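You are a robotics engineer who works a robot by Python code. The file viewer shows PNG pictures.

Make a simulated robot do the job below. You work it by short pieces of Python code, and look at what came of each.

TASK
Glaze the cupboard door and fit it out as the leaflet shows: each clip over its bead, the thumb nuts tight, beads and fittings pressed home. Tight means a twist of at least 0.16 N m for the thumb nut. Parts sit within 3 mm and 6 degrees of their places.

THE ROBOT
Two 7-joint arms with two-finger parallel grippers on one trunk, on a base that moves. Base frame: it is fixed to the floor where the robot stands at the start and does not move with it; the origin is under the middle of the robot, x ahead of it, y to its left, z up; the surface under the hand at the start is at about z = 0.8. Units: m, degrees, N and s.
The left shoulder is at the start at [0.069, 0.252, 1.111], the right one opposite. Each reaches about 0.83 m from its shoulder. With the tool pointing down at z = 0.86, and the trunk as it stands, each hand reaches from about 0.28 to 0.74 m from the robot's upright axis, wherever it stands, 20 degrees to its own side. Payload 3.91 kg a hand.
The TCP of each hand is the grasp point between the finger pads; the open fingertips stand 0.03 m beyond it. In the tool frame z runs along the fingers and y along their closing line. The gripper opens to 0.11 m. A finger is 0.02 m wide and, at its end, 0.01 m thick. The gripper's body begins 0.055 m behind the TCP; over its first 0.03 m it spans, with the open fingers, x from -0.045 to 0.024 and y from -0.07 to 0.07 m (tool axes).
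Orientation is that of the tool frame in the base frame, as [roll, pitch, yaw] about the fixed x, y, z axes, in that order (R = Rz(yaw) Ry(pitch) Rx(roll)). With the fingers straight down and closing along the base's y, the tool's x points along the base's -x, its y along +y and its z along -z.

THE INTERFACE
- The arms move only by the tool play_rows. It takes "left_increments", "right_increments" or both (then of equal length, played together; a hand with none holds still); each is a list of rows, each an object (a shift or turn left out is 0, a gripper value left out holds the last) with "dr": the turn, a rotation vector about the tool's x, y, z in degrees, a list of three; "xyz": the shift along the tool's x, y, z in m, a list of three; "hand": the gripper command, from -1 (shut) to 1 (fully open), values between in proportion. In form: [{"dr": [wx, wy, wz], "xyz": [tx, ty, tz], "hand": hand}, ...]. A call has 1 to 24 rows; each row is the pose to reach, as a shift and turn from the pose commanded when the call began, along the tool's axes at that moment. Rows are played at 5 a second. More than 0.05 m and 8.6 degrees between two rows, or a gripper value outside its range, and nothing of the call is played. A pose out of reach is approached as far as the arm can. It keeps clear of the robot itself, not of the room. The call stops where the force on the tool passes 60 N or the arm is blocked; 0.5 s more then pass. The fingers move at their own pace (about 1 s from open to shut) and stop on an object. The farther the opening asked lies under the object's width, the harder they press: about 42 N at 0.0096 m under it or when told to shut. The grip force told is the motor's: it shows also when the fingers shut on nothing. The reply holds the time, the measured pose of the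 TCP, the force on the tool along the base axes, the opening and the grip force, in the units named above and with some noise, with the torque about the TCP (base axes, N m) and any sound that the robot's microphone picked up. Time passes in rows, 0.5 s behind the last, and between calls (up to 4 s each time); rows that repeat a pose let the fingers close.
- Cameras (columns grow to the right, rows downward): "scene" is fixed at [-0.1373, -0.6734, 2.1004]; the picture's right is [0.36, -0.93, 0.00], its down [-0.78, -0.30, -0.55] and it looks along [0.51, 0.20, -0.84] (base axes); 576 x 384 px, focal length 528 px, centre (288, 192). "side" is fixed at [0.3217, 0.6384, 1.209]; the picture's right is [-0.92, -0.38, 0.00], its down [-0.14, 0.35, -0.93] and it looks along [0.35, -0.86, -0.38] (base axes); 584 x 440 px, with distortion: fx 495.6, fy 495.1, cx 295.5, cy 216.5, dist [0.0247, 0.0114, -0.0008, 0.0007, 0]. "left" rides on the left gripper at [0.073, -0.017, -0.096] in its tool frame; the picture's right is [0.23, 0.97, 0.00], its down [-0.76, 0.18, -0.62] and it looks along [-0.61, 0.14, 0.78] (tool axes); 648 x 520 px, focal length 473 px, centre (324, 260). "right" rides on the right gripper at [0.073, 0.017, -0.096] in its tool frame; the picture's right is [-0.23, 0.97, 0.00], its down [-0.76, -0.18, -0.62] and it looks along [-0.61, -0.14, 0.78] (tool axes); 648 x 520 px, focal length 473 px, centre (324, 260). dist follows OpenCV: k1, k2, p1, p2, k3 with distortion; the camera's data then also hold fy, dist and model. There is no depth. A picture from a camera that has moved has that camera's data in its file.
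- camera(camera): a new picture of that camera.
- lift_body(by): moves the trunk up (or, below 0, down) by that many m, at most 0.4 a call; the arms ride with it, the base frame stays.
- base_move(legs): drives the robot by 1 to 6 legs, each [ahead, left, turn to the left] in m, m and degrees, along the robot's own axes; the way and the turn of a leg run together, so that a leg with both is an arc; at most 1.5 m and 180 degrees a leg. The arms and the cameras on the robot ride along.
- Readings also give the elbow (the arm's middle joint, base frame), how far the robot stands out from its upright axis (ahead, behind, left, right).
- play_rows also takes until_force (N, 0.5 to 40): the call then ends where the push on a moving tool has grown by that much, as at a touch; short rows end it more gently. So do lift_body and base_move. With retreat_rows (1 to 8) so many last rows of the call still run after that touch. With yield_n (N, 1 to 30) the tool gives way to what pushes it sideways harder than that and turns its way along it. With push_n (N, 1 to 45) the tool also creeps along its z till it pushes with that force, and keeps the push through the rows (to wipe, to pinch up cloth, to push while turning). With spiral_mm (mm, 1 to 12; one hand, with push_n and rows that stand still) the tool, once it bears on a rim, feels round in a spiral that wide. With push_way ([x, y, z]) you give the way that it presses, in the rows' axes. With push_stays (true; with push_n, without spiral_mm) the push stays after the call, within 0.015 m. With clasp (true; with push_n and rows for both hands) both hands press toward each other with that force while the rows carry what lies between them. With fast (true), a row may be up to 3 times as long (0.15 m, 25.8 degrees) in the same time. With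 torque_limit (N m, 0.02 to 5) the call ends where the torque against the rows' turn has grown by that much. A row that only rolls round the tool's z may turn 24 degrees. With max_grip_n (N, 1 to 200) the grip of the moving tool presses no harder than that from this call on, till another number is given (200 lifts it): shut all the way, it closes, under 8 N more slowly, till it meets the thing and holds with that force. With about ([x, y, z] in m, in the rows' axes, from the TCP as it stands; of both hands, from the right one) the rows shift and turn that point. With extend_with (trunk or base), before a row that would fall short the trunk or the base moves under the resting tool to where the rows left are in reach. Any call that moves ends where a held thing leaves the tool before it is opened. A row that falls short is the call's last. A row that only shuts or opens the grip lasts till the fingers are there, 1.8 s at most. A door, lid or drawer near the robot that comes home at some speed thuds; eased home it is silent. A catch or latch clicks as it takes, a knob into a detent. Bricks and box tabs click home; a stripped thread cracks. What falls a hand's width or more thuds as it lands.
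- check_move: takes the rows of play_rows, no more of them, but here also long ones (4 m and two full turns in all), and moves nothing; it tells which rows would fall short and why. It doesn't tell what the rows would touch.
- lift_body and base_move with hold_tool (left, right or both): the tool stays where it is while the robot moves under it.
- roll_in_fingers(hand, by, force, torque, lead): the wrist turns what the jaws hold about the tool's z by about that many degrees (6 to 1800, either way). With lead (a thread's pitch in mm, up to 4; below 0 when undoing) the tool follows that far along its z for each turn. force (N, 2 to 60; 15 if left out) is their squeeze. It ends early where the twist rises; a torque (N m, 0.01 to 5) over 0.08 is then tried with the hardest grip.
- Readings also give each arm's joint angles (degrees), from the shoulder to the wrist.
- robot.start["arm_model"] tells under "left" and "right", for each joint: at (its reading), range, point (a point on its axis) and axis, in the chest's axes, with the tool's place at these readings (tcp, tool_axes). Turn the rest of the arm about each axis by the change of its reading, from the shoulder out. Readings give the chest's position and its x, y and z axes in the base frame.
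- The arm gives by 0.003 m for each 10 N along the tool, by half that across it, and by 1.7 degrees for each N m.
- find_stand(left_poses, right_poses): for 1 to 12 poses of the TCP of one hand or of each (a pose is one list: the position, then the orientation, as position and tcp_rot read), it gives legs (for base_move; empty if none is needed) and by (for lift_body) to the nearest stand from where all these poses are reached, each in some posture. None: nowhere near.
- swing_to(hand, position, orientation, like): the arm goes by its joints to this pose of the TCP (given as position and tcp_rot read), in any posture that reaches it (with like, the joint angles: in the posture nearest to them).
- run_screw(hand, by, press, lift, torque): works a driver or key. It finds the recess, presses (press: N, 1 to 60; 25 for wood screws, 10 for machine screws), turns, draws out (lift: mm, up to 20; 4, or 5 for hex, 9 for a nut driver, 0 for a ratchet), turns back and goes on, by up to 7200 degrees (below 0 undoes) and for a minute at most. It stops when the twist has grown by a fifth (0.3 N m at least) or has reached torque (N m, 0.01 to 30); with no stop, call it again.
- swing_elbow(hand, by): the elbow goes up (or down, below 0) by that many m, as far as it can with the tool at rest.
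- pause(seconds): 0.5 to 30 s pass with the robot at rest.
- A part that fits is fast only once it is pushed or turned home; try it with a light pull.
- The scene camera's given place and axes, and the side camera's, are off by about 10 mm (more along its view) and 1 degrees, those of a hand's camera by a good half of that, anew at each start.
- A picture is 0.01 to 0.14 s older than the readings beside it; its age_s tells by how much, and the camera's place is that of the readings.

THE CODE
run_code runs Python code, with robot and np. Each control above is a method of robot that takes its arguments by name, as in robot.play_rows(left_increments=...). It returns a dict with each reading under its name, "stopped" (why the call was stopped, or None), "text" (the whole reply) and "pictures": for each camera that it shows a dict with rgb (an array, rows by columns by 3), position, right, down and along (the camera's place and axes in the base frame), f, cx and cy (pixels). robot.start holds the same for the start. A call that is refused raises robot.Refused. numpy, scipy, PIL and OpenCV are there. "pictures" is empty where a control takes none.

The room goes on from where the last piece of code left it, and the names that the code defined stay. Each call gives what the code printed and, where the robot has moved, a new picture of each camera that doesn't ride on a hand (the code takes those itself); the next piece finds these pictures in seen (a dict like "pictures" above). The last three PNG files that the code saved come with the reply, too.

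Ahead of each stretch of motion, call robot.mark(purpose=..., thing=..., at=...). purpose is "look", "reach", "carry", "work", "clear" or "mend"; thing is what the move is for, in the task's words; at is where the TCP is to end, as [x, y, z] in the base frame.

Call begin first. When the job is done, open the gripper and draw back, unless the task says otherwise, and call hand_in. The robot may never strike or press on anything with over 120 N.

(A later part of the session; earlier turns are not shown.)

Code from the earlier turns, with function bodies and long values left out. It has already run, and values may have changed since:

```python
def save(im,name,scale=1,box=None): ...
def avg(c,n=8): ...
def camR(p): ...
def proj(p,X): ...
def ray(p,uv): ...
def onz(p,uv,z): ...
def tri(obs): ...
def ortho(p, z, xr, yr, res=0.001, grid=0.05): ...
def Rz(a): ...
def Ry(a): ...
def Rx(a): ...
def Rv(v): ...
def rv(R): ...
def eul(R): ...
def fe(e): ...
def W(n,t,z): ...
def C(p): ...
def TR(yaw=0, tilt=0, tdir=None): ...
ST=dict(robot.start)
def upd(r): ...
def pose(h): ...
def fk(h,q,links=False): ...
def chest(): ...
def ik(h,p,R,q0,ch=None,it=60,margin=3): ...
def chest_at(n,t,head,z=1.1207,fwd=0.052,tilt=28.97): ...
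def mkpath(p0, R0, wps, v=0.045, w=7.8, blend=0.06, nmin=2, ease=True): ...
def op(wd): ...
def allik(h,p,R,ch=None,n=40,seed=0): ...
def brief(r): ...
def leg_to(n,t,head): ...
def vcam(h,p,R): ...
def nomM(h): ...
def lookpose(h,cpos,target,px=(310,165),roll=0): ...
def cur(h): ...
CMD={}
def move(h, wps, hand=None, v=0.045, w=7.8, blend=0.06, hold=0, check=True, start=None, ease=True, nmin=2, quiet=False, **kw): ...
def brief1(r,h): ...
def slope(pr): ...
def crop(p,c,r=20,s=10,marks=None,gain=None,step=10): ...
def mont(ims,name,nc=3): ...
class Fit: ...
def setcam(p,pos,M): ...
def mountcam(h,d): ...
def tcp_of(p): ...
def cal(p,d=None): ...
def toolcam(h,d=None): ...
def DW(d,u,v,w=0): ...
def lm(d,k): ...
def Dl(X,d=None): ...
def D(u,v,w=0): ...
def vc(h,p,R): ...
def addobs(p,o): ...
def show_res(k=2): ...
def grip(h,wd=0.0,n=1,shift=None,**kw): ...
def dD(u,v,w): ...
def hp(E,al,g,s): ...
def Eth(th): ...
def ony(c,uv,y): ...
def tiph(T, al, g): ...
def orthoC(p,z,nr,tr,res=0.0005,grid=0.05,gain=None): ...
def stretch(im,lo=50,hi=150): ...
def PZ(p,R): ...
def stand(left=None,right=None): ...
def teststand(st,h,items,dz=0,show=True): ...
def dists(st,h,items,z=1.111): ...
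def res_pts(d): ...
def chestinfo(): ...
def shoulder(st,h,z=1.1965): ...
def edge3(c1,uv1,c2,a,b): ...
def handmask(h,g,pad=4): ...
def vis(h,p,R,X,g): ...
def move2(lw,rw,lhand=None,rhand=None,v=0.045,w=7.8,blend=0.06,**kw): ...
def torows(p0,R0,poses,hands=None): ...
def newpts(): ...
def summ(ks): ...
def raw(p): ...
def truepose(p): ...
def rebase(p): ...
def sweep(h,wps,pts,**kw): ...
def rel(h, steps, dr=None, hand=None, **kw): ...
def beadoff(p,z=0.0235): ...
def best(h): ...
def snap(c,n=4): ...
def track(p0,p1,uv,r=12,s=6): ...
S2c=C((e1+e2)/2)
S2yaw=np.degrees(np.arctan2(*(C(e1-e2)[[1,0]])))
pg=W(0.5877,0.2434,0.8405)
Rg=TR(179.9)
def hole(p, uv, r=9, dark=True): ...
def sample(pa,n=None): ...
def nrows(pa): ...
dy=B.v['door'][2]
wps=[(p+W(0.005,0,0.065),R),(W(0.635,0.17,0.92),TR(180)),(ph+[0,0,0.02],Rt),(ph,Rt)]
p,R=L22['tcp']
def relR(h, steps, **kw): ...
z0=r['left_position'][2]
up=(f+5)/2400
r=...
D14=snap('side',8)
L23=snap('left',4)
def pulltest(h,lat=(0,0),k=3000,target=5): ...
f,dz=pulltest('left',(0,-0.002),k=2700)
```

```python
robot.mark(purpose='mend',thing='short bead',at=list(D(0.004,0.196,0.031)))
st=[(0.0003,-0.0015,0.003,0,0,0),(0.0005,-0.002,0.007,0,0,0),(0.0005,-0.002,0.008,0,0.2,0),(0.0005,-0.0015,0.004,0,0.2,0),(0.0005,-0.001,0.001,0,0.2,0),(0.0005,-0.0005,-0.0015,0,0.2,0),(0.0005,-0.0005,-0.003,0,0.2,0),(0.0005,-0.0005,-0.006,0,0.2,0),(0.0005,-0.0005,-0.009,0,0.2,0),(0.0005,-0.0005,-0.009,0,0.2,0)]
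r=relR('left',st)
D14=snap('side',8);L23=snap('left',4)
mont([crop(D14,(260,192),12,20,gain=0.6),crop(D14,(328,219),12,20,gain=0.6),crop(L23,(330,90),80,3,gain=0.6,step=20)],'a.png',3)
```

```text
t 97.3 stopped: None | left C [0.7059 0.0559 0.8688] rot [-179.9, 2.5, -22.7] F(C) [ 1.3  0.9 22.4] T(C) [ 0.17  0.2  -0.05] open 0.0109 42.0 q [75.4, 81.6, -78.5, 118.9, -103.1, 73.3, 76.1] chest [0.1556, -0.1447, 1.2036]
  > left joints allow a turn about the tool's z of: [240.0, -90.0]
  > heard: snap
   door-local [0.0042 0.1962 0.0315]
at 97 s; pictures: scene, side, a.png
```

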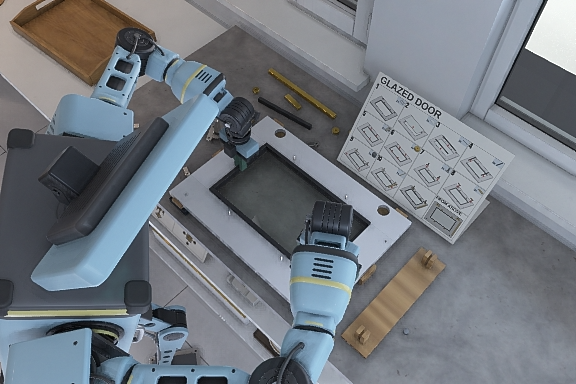

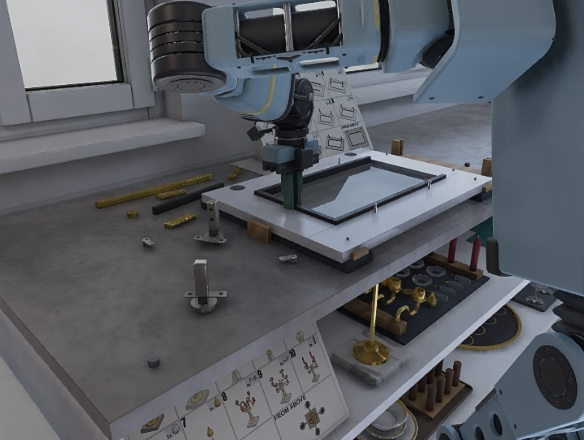

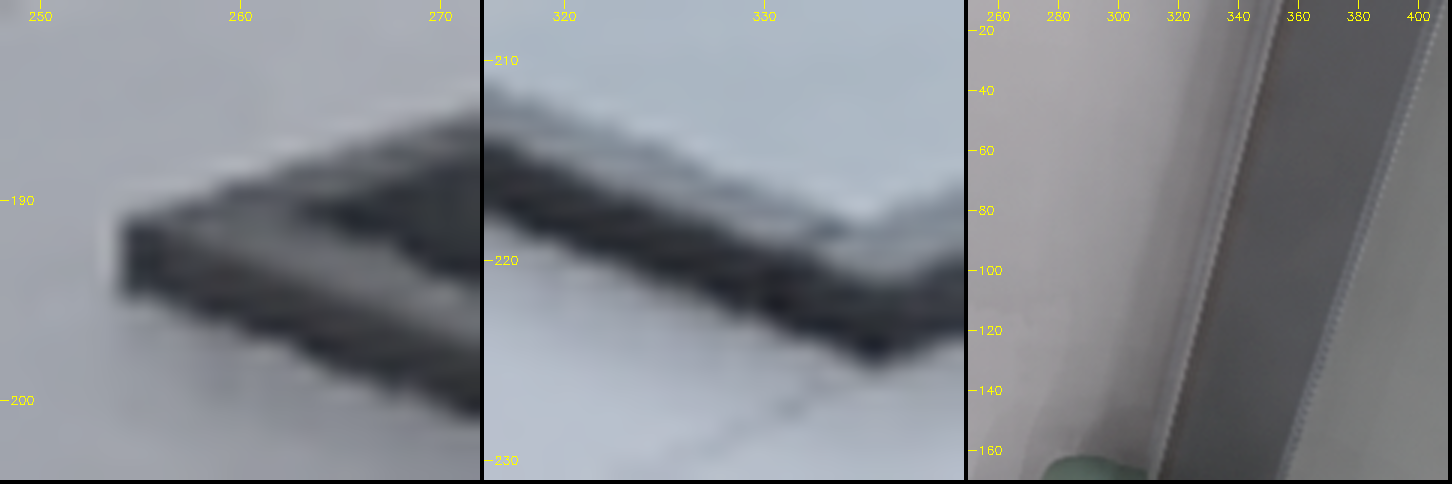

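```python
def release(h,wd,k=2900,keep=2.5,lat=(0,0)):
    up=max(0,(ST[h+'_contact_force'][2]-keep)/k)
    r=rel(h,[(lat[0]*0.6,lat[1]*0.6,up*0.6),(lat[0],lat[1],up),(lat[0],lat[1],up),(lat[0],lat[1],up+0.001),(lat[0],lat[1],up+0.002)],hand=[None,None,wd,wd,wd])
    assert 'pop' not in r['text'];CMD[h]=best(h);return r
robot.mark(purpose='clear',thing='short bead',at=list(pose('left')[0]+[0,0,0.05]))
release('left',0.028)
p,R=CMD['left']
pg=W(S2c[0],S2c[1],0.8405);Rg=TR(S2yaw)
robot.mark(purpose='reach',thing='short bead',at=list(pg))
wps=[(p+W(0.005,0,0.05),R),(W(0.86,0.095,0.925),TR(125)),(pg+W(-0.003,0,0.05),Rg),(pg,Rg)]
r=move('left',wps,v=0.045,blend=0.035)
L24=snap('left',8);save(L24,'a.png',2);print(C(L24['tcp'][0]),C(rv(L24['tcp'][1]@Rg.T)))
```

```text
t 98.7 stopped: None | left C [0.7054 0.0561 0.8697] rot [-179.7, 2.7, -22.9] F(C) [ 0.9 -0.2  1.1] T(C) [ 0.01 -0.05 -0.01] open 0.0276 0.1 q [75.4, 81.8, -78.4, 119.3, -102.9, 73.6, 76.1] chest [0.1566, -0.144, 1.2039]
  > left joints allow a turn about the tool's z of: [240.0, -90.0]
  > heard: pop
   door-local [0.0037 0.1964 0.0324]
Traceback (most recent call last):
  File "code87", line 7, in <module>
    release('left',0.028)
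    ~~~~~~~^^^^^^^^^^^^^^
  File "code87", line 5, in release
    assert 'pop' not in r['text'];CMD[h]=best(h);return r
           ^^^^^^^^^^^^^^^^^^^^^^
AssertionError
at 99 s; pictures: scene, side
```

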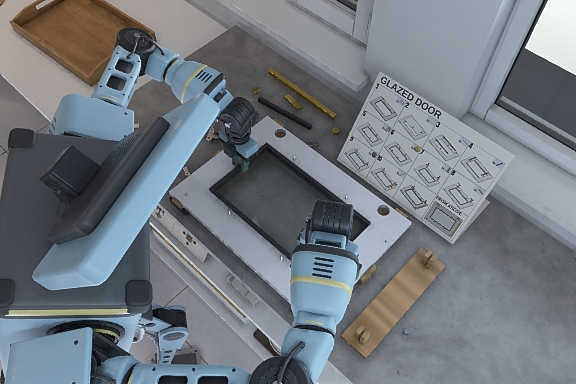

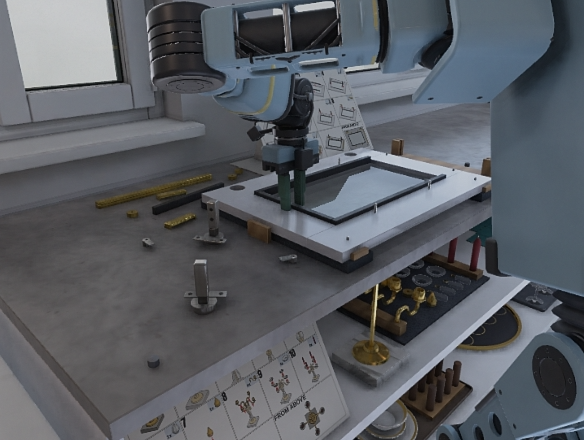

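```python
D14=snap('side',8);L23=snap('left',8)
mont([crop(D14,(260,192),12,20,gain=0.6),crop(D14,(328,219),12,20,gain=0.6),crop(D14,(371,159),12,20,gain=0.6),crop(D14,(440,175),12,20,gain=0.6)],'a.png',4)
save(L23,'b.png',2);print(Dl(L23['tcp'][0]),C(rv(L23['tcp'][1]@TR(180+dy).T)))
```

```text
[0.003  0.1967 0.0318] [0.2414 2.7302 0.0183]
at 99 s; pictures: a.png, b.png
```

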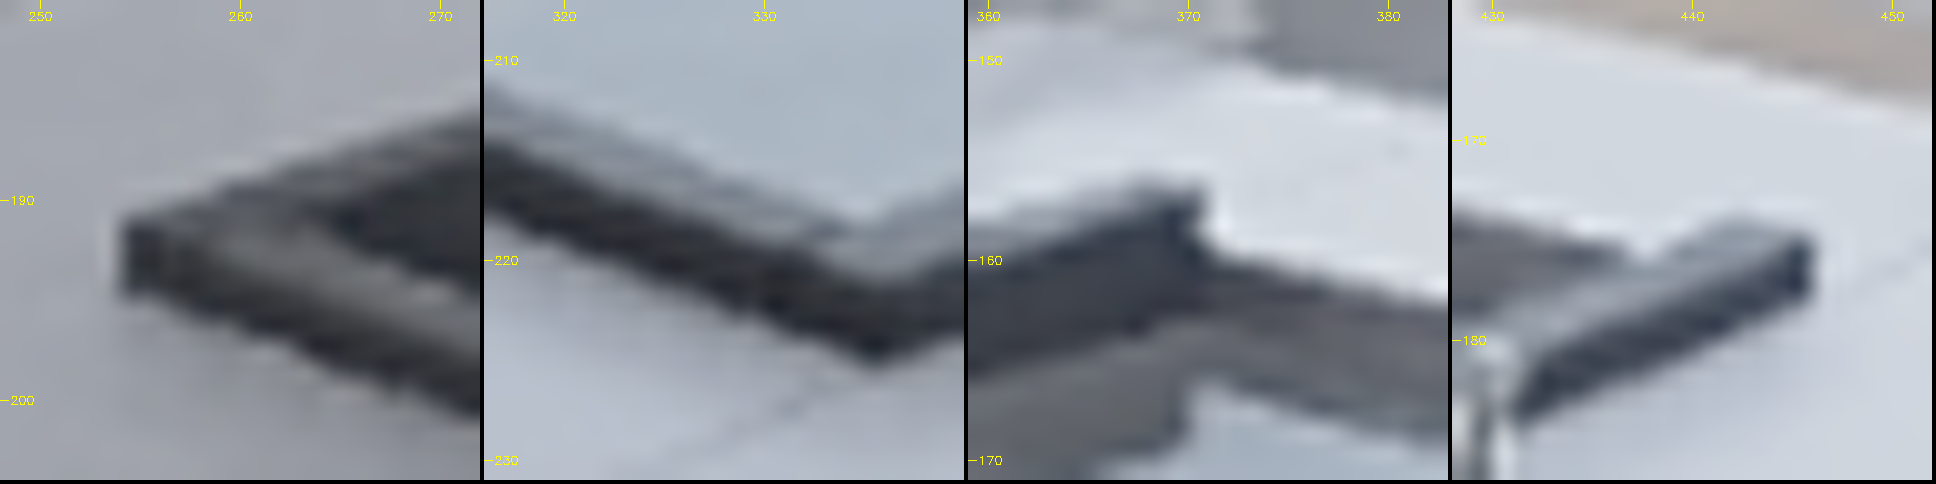

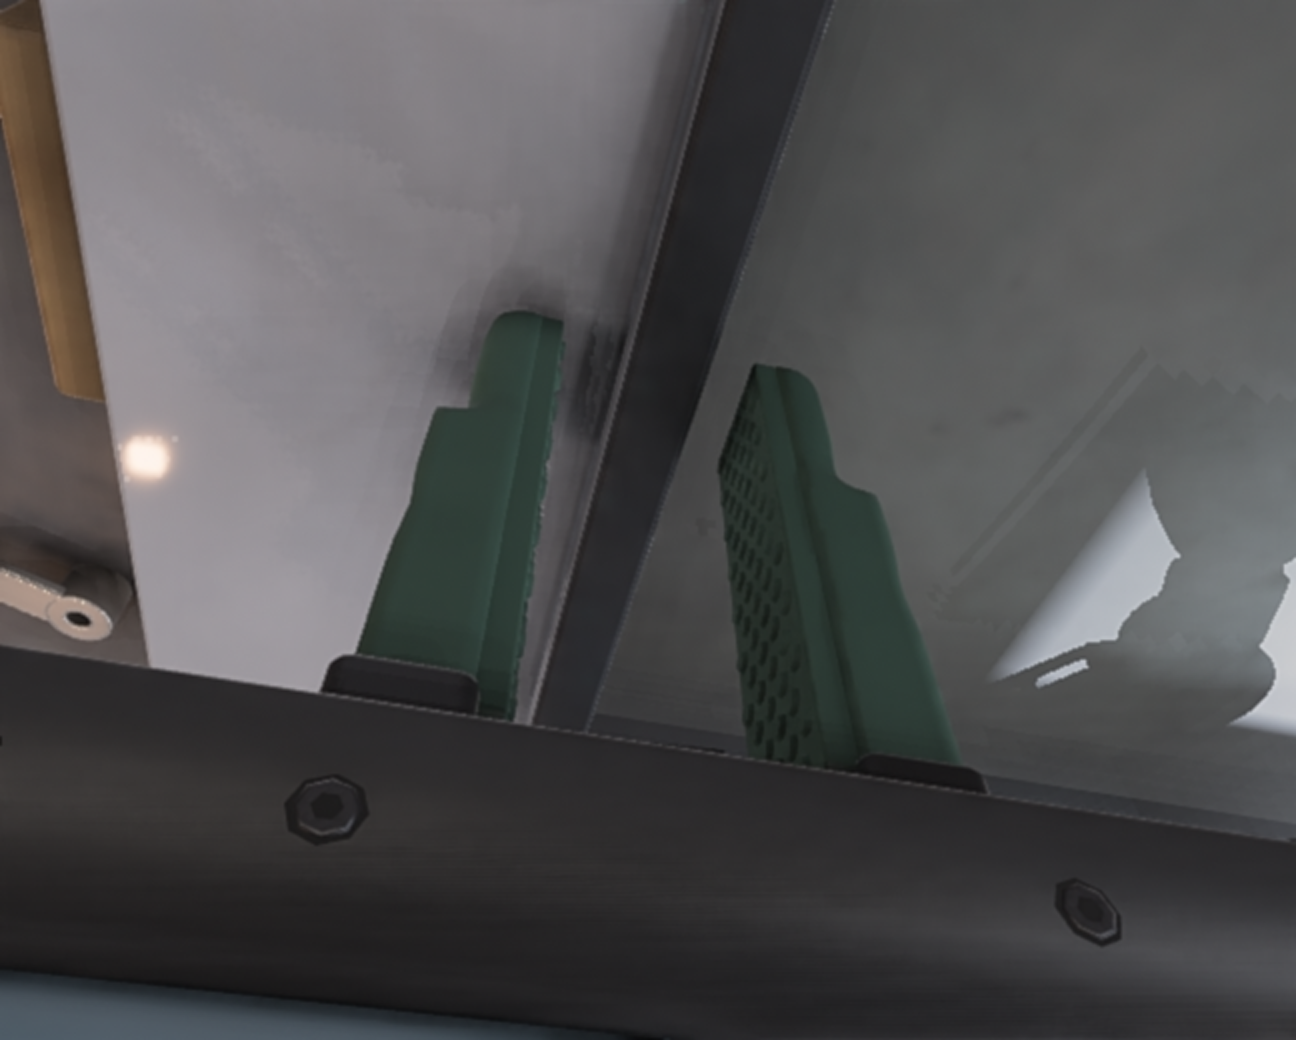

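```python
robot.mark(purpose='mend',thing='short bead',at=list(D(0.002,0.196,0.031)))
CMD['left']=L23['tcp'];p0,R0_=CMD['left'];Rl=TR(180+dy)
pa=p0+dD(-0.001,-0.0012,0.0005)
seq=[((p0+pa)/2,R0_@Rv(rv(R0_.T@Rl)/2)),(pa,Rl),(pa,Rl),(pa,Rl),(pa,Rl)]
r=robot.play_rows(left_increments=torows(p0,R0_,seq,[None,None,-1,-1,-1]));brief1(r,'left');CMD['left']=(pa,Rl);print(Dl(r['left_position']))
st=[(0.0003,0,0.003,0,0,0),(0.0008,0,0.007,0,0,0),(0.0008,0.0005,0.008,0,0,0),(0.0008,0.001,0.004,0,0,0),(0.0008,0.0015,0.0015,0,0,0),(0.0008,0.0018,0,0,0,0),(0.0008,0.002,-0.0015,0,0,0),(0.0008,0.002,-0.004,0,0,0),(0.0008,0.002,-0.007,0,0,0),(0.0008,0.002,-0.007,0,0,0)]
r=relR('left',st)
D14=snap('side',8);L23=snap('left',4)
mont([crop(D14,(260,192),12,20,gain=0.6),crop(D14,(328,219),12,20,gain=0.6),crop(L23,(330,90),80,3,gain=0.6,step=20)],'a.png',3)
```

```text
t 100.4 stopped: None | left C [0.7058 0.0556 0.8717] rot [179.9, 0.2, -22.9] F(C) [-1.5  3.1  0.6] T(C) [-0.09  0.03 -0.03] open 0.0109 42.1 q [75.1, 82.2, -78.3, 121.1, -106.0, 72.8, 78.2] chest [0.1564, -0.1437, 1.204]
  > left joints allow a turn about the tool's z of: [250.0, -90.0]
  > heard: snap
[0.0042 0.1958 0.0344]
t 102.6 stopped: None | left C [0.7058 0.0556 0.8717] rot [179.7, 0.2, -22.9] F(C) [-3.2 -1.2 21.4] T(C) [0.05 0.21 0.03] open 0.0109 41.6 q [74.6, 82.3, -78.0, 120.8, -105.9, 72.5, 77.8] chest [0.1541, -0.145, 1.2035]
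  > left joints allow a turn about the tool's z of: [250.0, -90.0]
   door-local [0.0041 0.1959 0.0344]
at 103 s; pictures: scene, side, a.png
```

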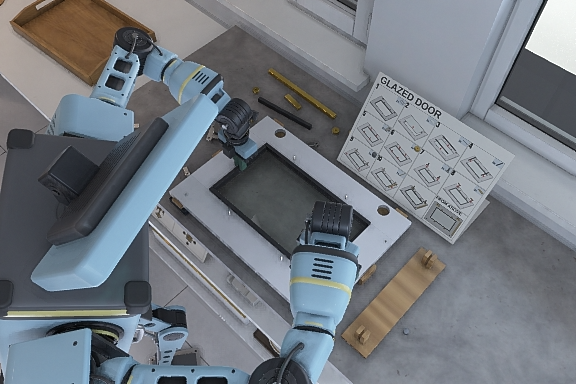

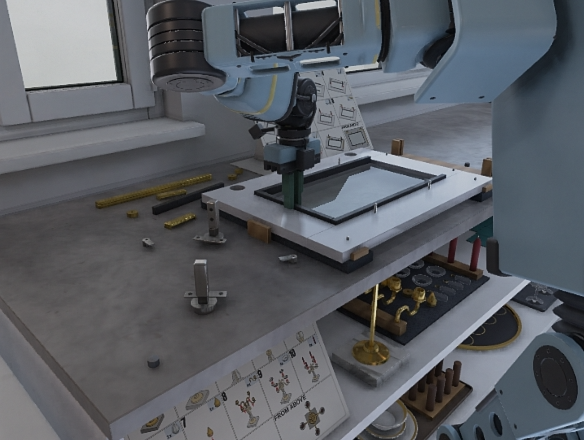

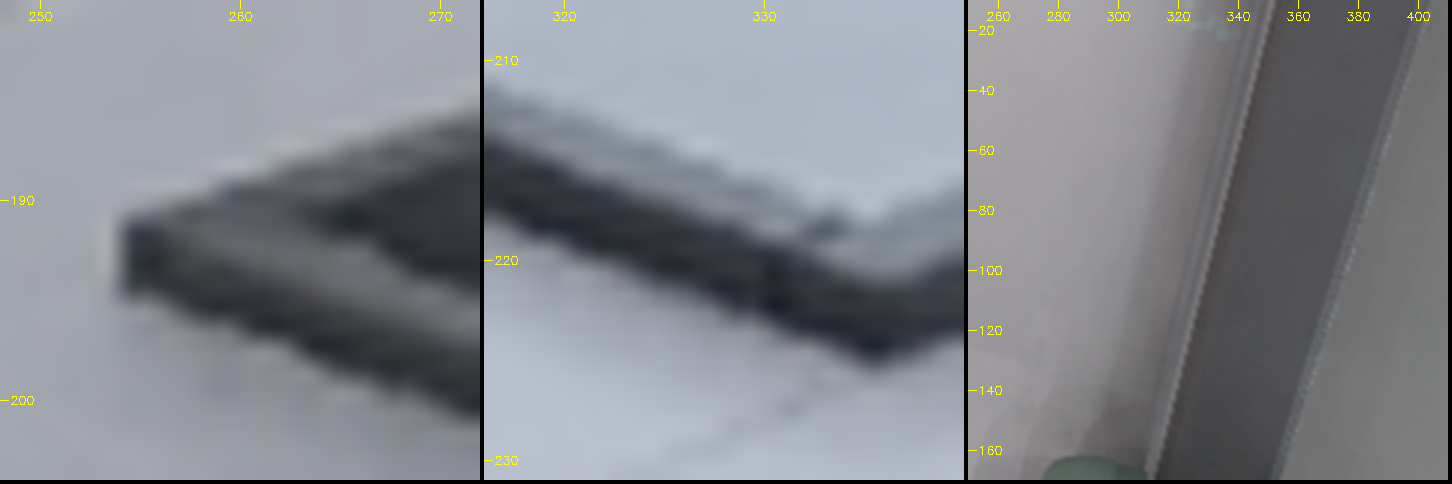

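```python
def release(h,wd,k=3000,keep=4,lat=(0,0)):
    up=max(0,(ST[h+'_contact_force'][2]-keep)/k)
    if up>0.0005: r=rel(h,[(lat[0]*0.6,lat[1]*0.6,up*0.6),(lat[0],lat[1],up),(lat[0],lat[1],up),(lat[0],lat[1],up)],hand=[None,None,wd,wd])
    else: r=grip(h,wd,n=1)
    assert 'pop' not in r['text'];CMD[h]=best(h);return r
robot.mark(purpose='clear',thing='short bead',at=list(pose('left')[0]+[0,0,0.05]))
release('left',0.028,lat=(-0.0005,0))
p,R=CMD['left']
pg=W(S2c[0],S2c[1],0.8405);Rg=TR(S2yaw)
robot.mark(purpose='reach',thing='short bead',at=list(pg))
wps=[(p+W(0.005,0,0.05),R),(W(0.86,0.095,0.925),TR(125)),(pg+W(-0.003,0,0.05),Rg),(pg,Rg)]
r=move('left',wps,v=0.045,blend=0.035)
L24=snap('left',8);save(L24,'a.png',2);print(C(L24['tcp'][0]),C(rv(L24['tcp'][1]@Rg.T)))
```

```text
t 103.7 stopped: None | left C [0.7045 0.0573 0.8694] rot [179.7, 0.2, -22.9] F(C) [-0.7 -1.7  2. ] T(C) [-0.03 -0.01 -0.01] open 0.0273 0.2 q [74.4, 82.6, -78.0, 121.1, -106.1, 72.1, 77.9] chest [0.1564, -0.1444, 1.2037]
  > left joints allow a turn about the tool's z of: [250.0, -90.0]
   door-local [0.0028 0.1975 0.0321]
t 107.0 stopped: None | left C [0.9632 0.125  0.8402] rot [-179.9, 0.3, -105.0] F(C) [-0.2  0.2  0. ] T(C) [ 0.   -0.01  0.01] open 0.0276 0.0 q [83.2, 56.8, -73.5, 42.8, -95.5, 75.4, -60.0] chest [0.1566, -0.1442, 1.2042]
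  > left joints allow a turn about the tool's z of: [110.0, -230.0]
[0.9633 0.1257 0.8407] [ 0.2411 -0.0314  0.2059]
at 107 s; pictures: scene, side, a.png
```

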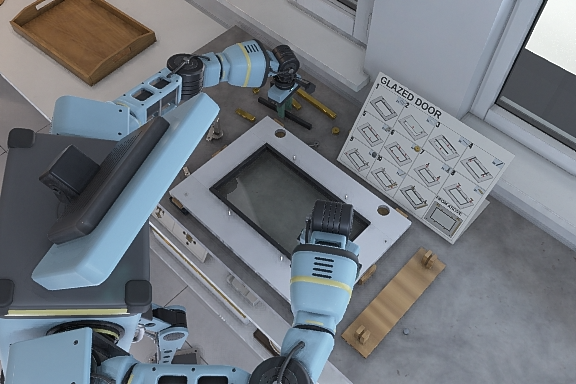

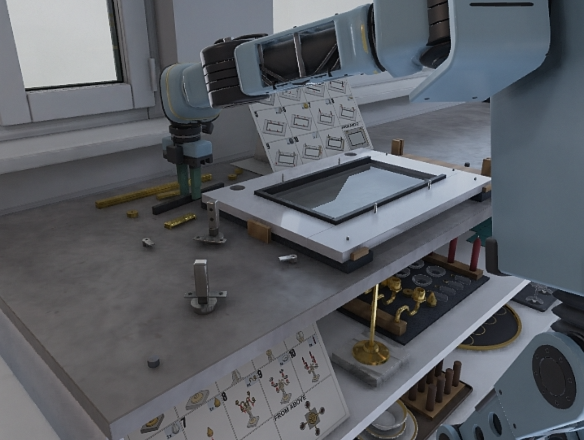

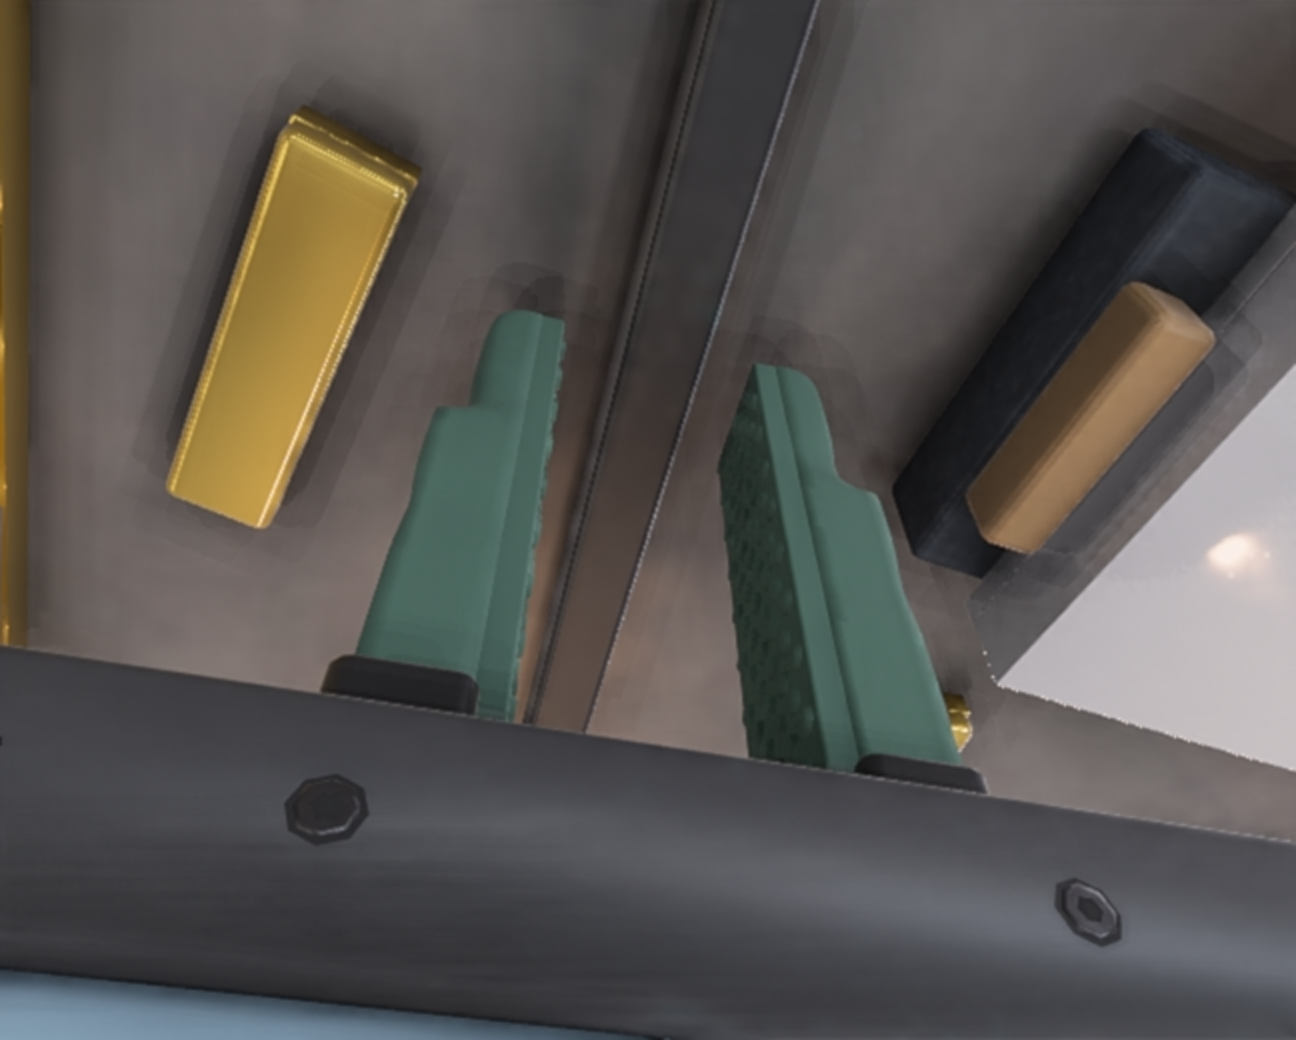

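```python
r=grip('left',0,n=3)
assert 0.008<r['left_opening']<0.013
p,R=CMD['left']
ph=D(0.002,-0.1918,0.057);Rt=Rv(dD(0,-1.6,0))@TR(0+dy)
robot.mark(purpose='carry',thing='short bead',at=list(D(0,-0.196,0.031)))
wps=[(p+W(-0.01,0,0.075),R),(W(0.80,-0.08,0.93),TR(50)),(ph+[0,0,0.03],Rt),(ph,Rt)]
pa=sample(mkpath(p,R,wps,v=0.045,blend=0.035))
print(min(C(x[0]+x[1]@np.array([s*0.104,0,0.04]))[2] for x in pa[2:-3] for s in(1,-1)),[C(x[0]+x[1]@np.array([0.104,0,0.04])).round(2).tolist() for x in pa[2:9]])
r=move('left',wps,v=0.045,blend=0.035)
L25=snap('left',8);R20=snap('right',8);D15=snap('side',8)
p,R=L25['tcp'];print(Dl(p),C(rv(R@TR(dy).T)))
bc=np.array([p+R@np.array([x,y,z]) for x in(0.104,-0.104) for y in(0.00575,-0.00575) for z in(0.0238,0.0408)]);print(Dl(bc).round(4))
mont([crop(D15,(375,150),12,20,proj(cal(D15),bc),gain=0.6),crop(D15,(440,168),12,20,proj(cal(D15),bc),gain=0.6),crop(R20,(420,72),40,6,proj(cal(R20),bc),gain=0.6)],'a.png',3)
save(L25,'b.png',2);save(R20,'c.png',2)
```

```text
t 108.0 stopped: None | left C [0.9632 0.125  0.8404] rot [-180.0, 0.2, -105.5] F(C) [ 0.9 -0.1 -0.1] T(C) [-0.01  0.01  0.01] open 0.0107 42.0 q [83.2, 56.8, -73.5, 42.9, -95.5, 75.4, -60.4] chest [0.1566, -0.1441, 1.2042]
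  > left joints allow a turn about the tool's z of: [110.0, -230.0]
0.8781707866366985 [[0.92, -0.02, 0.88], [0.89, -0.05, 0.88], [0.85, -0.08, 0.88], [0.81, -0.11, 0.89], [0.77, -0.13, 0.89], [0.74, -0.16, 0.89], [0.71, -0.19, 0.89]]
t 111.8 stopped: None | left C [ 0.7007 -0.3315  0.8939] rot [-179.9, 2.0, 157.3] F(C) [-0.3 -0.6 -0.8] T(C) [0.   0.   0.01] open 0.0107 42.2 q [94.2, 16.3, -83.1, 67.8, -106.8, 86.3, -91.3] chest [0.1566, -0.1446, 1.2034]
  > left joints allow a turn about the tool's z of: [80.0, -280.0]
[ 0.0001 -0.1916  0.0562] [-0.1004 -1.9045  0.1358]
[[-0.103  -0.1861  0.0289]
 [-0.1025 -0.1861  0.012 ]
 [-0.103  -0.1976  0.029 ]
 [-0.1024 -0.1976  0.012 ]
 [ 0.1048 -0.1856  0.0359]
 [ 0.1054 -0.1856  0.0189]
 [ 0.1049 -0.1971  0.0359]
 [ 0.1054 -0.1971  0.0189]]
at 112 s; pictures: scene, side, a.png, b.png, c.png
```

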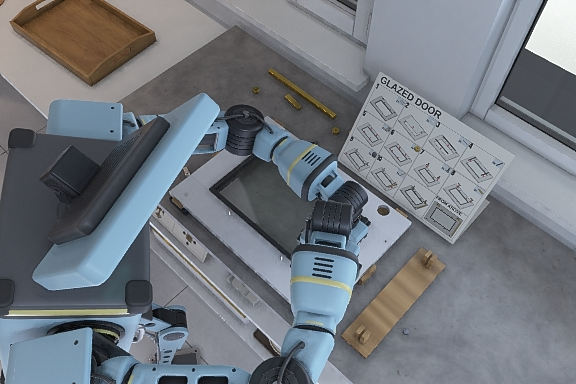

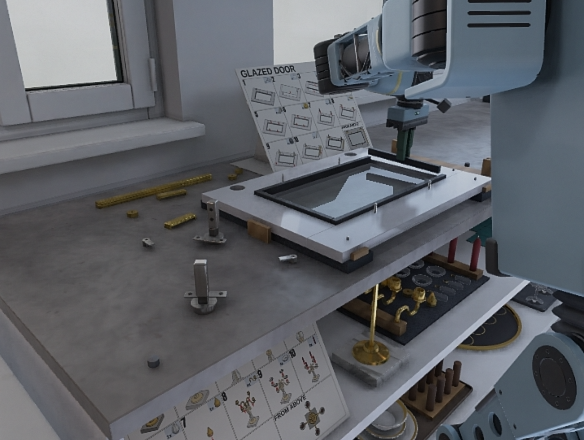

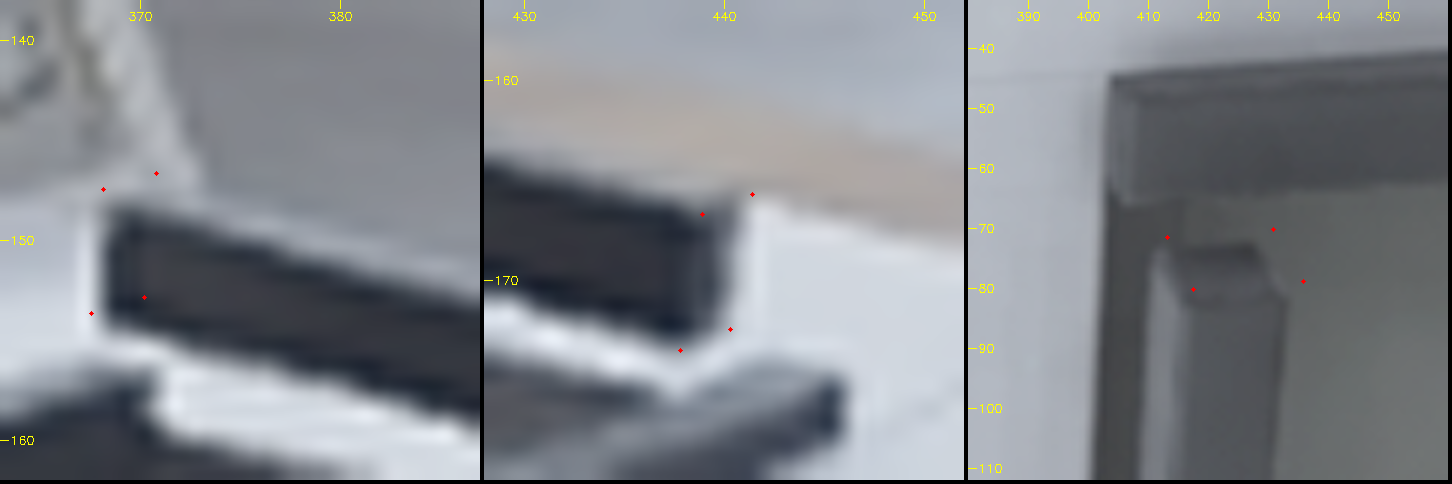

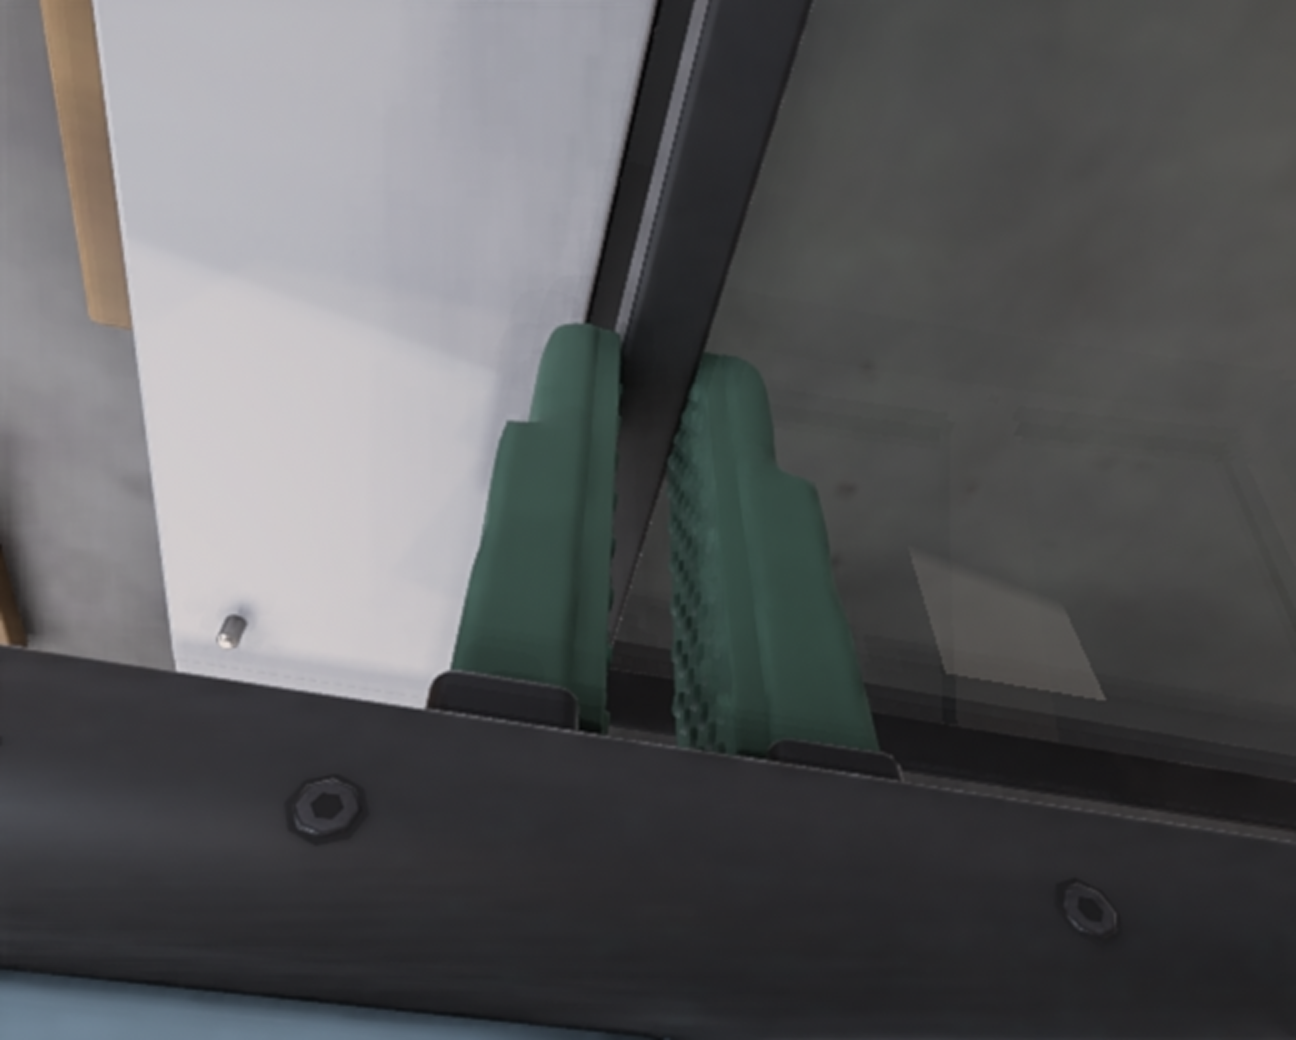

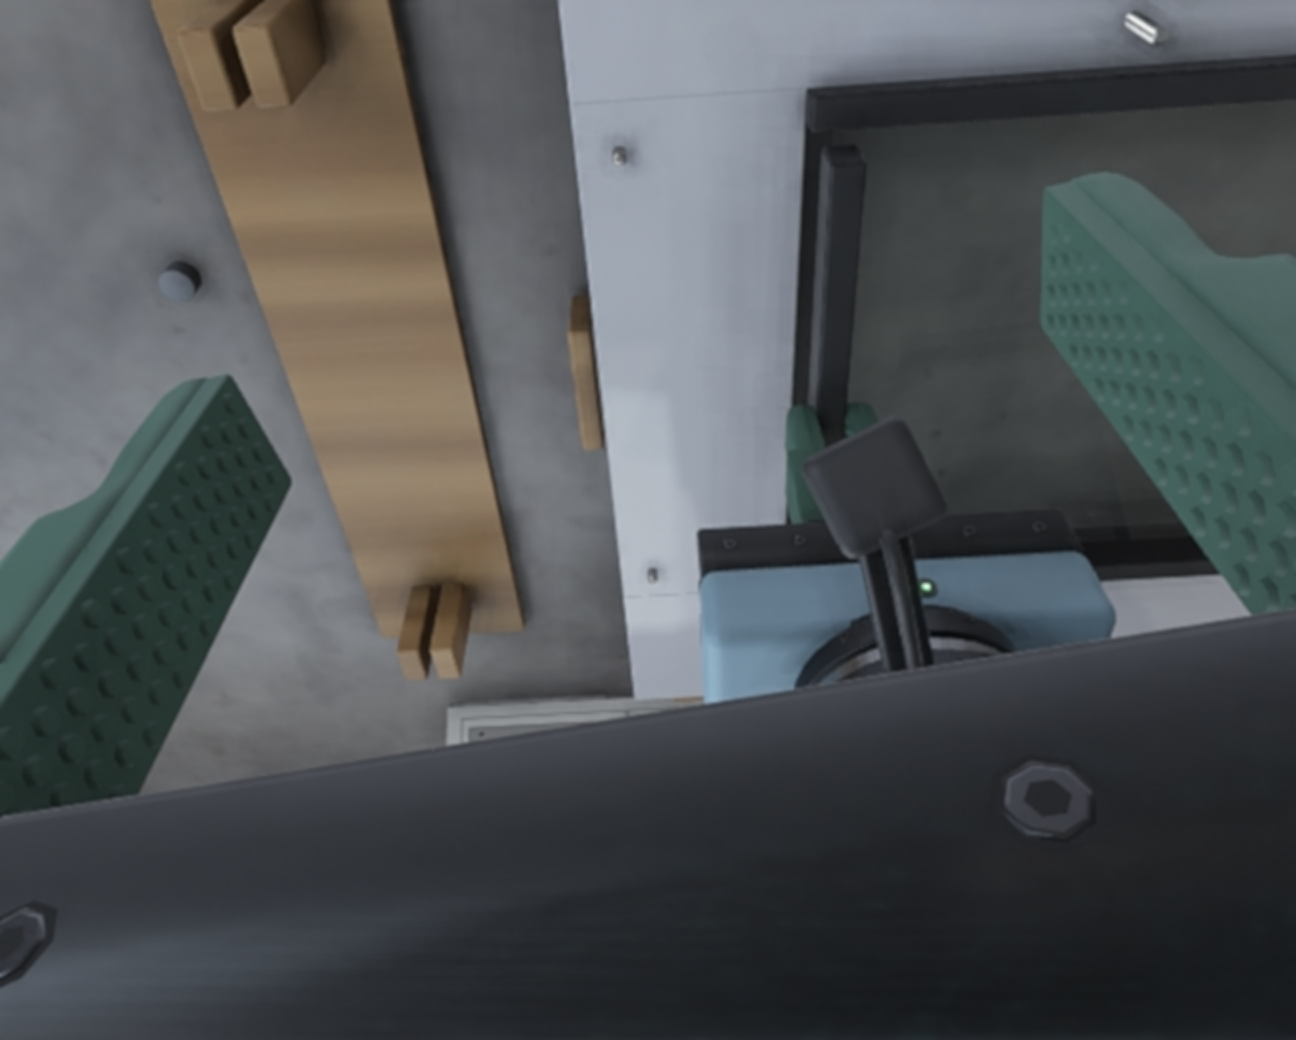

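```python
st=[(0,0.0005,-0.003,0,0,0),(-0.0005,0.0008,-0.0055,0,0,0),(-0.001,0.0008,-0.007,0,0,0)]+[(-0.001-0.0011*i,0.0008,-0.007,0,0,0) for i in range(1,7)]
r=relR('left',st,until_force=4)
R20=snap('right',8);D15=snap('side',8)
mont([crop(D15,(375,154),12,20,gain=0.6),crop(D15,(440,172),12,20,gain=0.6),crop(R20,(420,72),40,6,gain=0.6)],'a.png',3)
```

```text
t 114.2 stopped: stopped in row 9 (left hand): the force on the tool changed by as much as was asked; the commanded pose now lies on the row's line, as far along as the tool got | left C [ 0.698  -0.3295  0.8886] rot [-179.9, 2.0, 157.3] F(C) [ 0.9  0.9 -1. ] T(C) [ 0.   -0.05  0.02] open 0.0107 42.4 q [93.6, 16.5, -83.4, 68.6, -107.2, 85.8, -90.6] chest [0.1569, -0.1445, 1.2034]
  > left joints allow a turn about the tool's z of: [80.0, -280.0]
  > stopped in row 9 (left hand): the force on the tool changed by as much as was asked; the commanded pose now lies on the row's line, as far along as the tool got
   door-local [-0.003  -0.1893  0.0513]
at 114 s; pictures: scene, side, a.png
```

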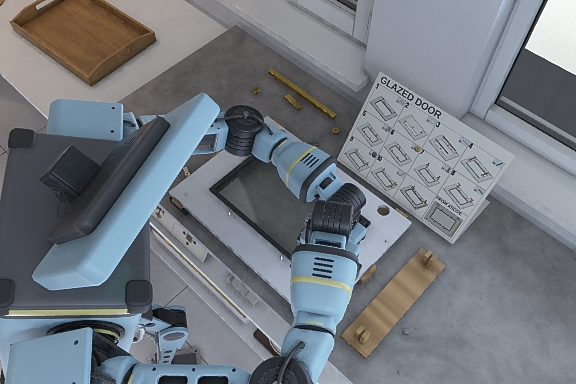

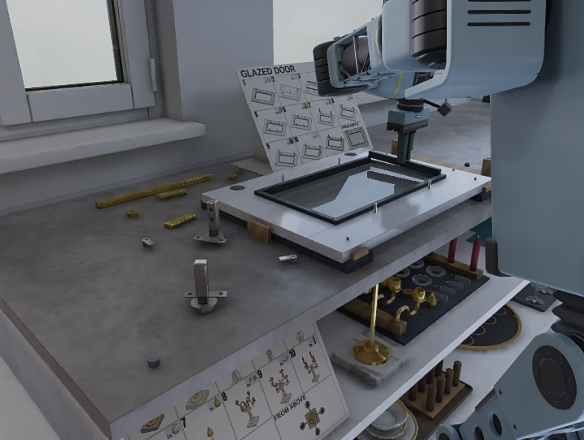

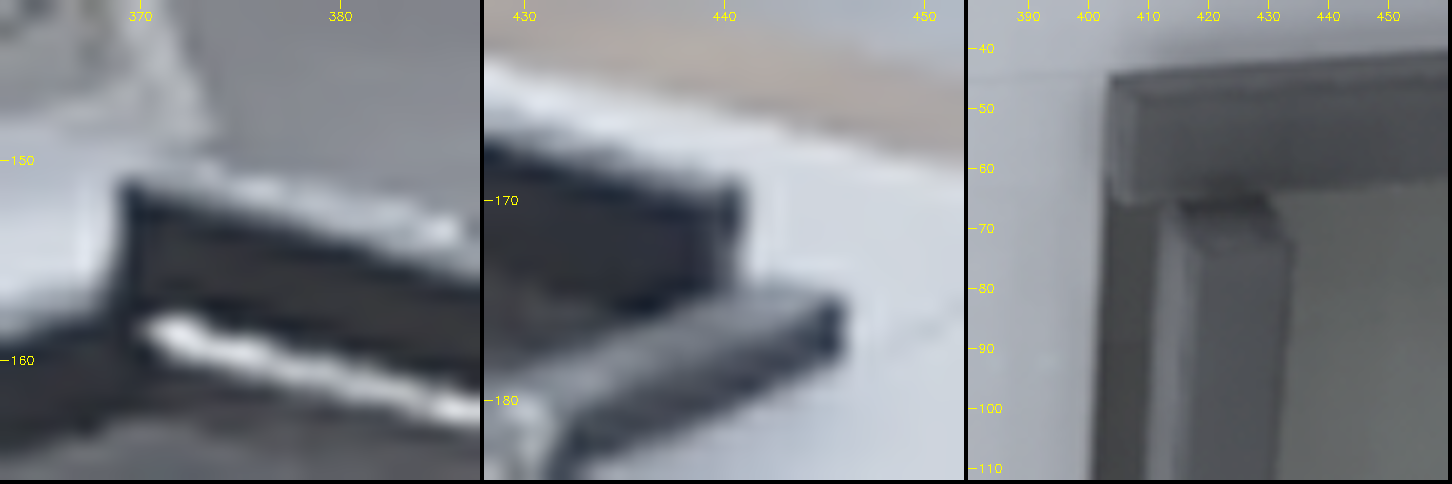

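```python
st=[(0.0002,0,-0.002,0,0.4,0),(0.0005,0,-0.004,0,0.9,0),(0.0008,-0.0005,-0.006,0,1.4,0),(0.0012,-0.001,-0.009,0,1.7,0),(0.0015,-0.0015,-0.012,0,1.7,0),(0.0016,-0.002,-0.015,0,1.7,0),(0.0016,-0.0025,-0.0175,0,1.7,0),(0.0016,-0.0025,-0.019,0,1.7,0),(0.0016,-0.0025,-0.020,0,1.7,0)]
r=relR('left',st,until_force=6)
R20=snap('right',8);D15=snap('side',8);L26=snap('left',4)
mont([crop(D15,(375,158),12,20,gain=0.6),crop(D15,(440,174),12,20,gain=0.6),crop(R20,(420,72),40,6,gain=0.6),crop(L26,(330,90),80,3,gain=0.6,step=20)],'a.png',4)
```

```text
t 116.5 stopped: stopped in row 9 (left hand): the force on the tool changed by as much as was asked; the commanded pose now lies on the row's line, as far along as the tool got | left C [ 0.6987 -0.334   0.8702] rot [179.9, 0.3, 156.9] F(C) [0.8 0.1 0.6] T(C) [ 0.   -0.11  0.02] open 0.0107 42.0 q [92.4, 14.9, -83.4, 64.3, -106.4, 84.5, -93.4] chest [0.1567, -0.1444, 1.2033]
  > left joints allow a turn about the tool's z of: [80.0, -290.0]
  > stopped in row 9 (left hand): the force on the tool changed by as much as was asked; the commanded pose now lies on the row's line, as far along as the tool got
   door-local [-0.0023 -0.1938  0.0329]
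at 116 s; pictures: scene, side, a.png
```

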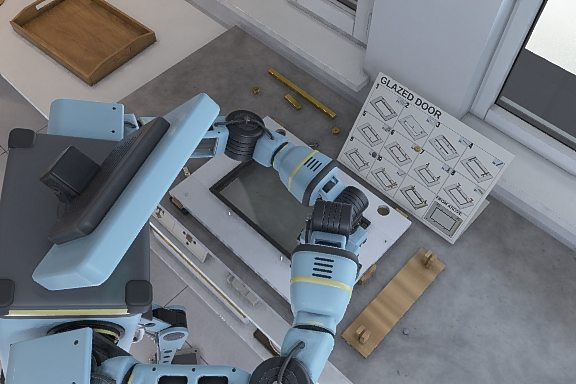

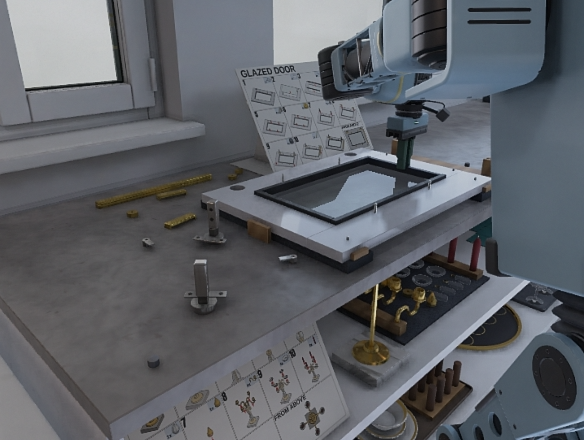

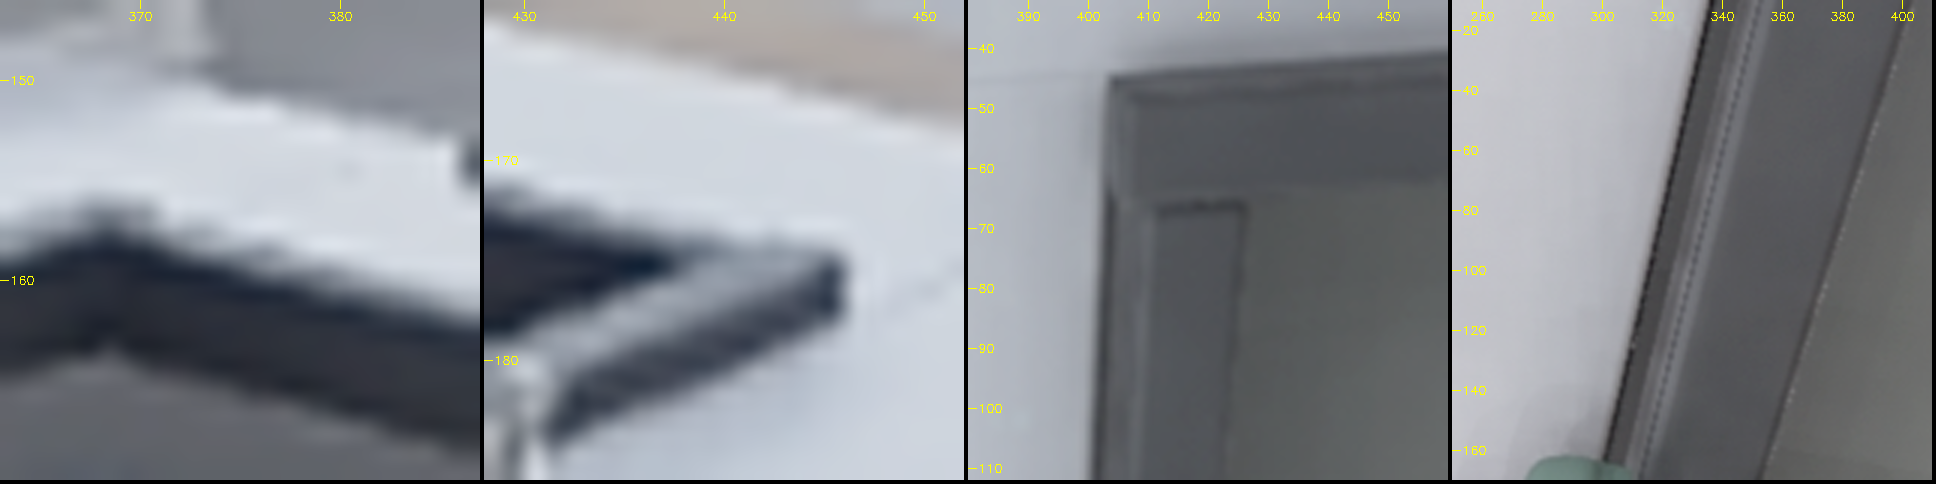

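```python
robot.mark(purpose='work',thing='short bead',at=list(D(-0.002,-0.196,0.031)))
r=relR('left',[(0,-0.001,0,0,-0.1,0),(0,-0.002,-0.0003,0,-0.2,0),(0,-0.003,-0.0006,0,-0.2,0),(0,-0.004,-0.001,0,-0.2,0),(0,-0.004,-0.004,0,-0.2,0),(0,-0.004,-0.008,0,-0.2,0),(0,-0.004,-0.009,0,-0.2,0),(0,-0.004,-0.009,0,-0.2,0)])
R20=snap('right',8);D15=snap('side',8);L26=snap('left',4)
mont([crop(D15,(375,158),12,20,gain=0.6),crop(D15,(440,174),12,20,gain=0.6),crop(R20,(420,72),40,6,gain=0.6),crop(L26,(330,90),80,3,gain=0.6,step=20)],'a.png',4)
```

```text
t 118.2 stopped: None | left C [ 0.701  -0.3366  0.8711] rot [179.8, 0.3, 156.9] F(C) [ 1.6  5.5 17.8] T(C) [ 0.19 -0.02  0.  ] open 0.0107 42.3 q [92.5, 13.8, -83.4, 62.3, -106.3, 84.5, -94.3] chest [0.1569, -0.143, 1.2034]
  > left joints allow a turn about the tool's z of: [80.0, -290.0]
  > heard: snap
   door-local [ 0.     -0.1964  0.0338]
at 118 s; pictures: scene, side, a.png
```

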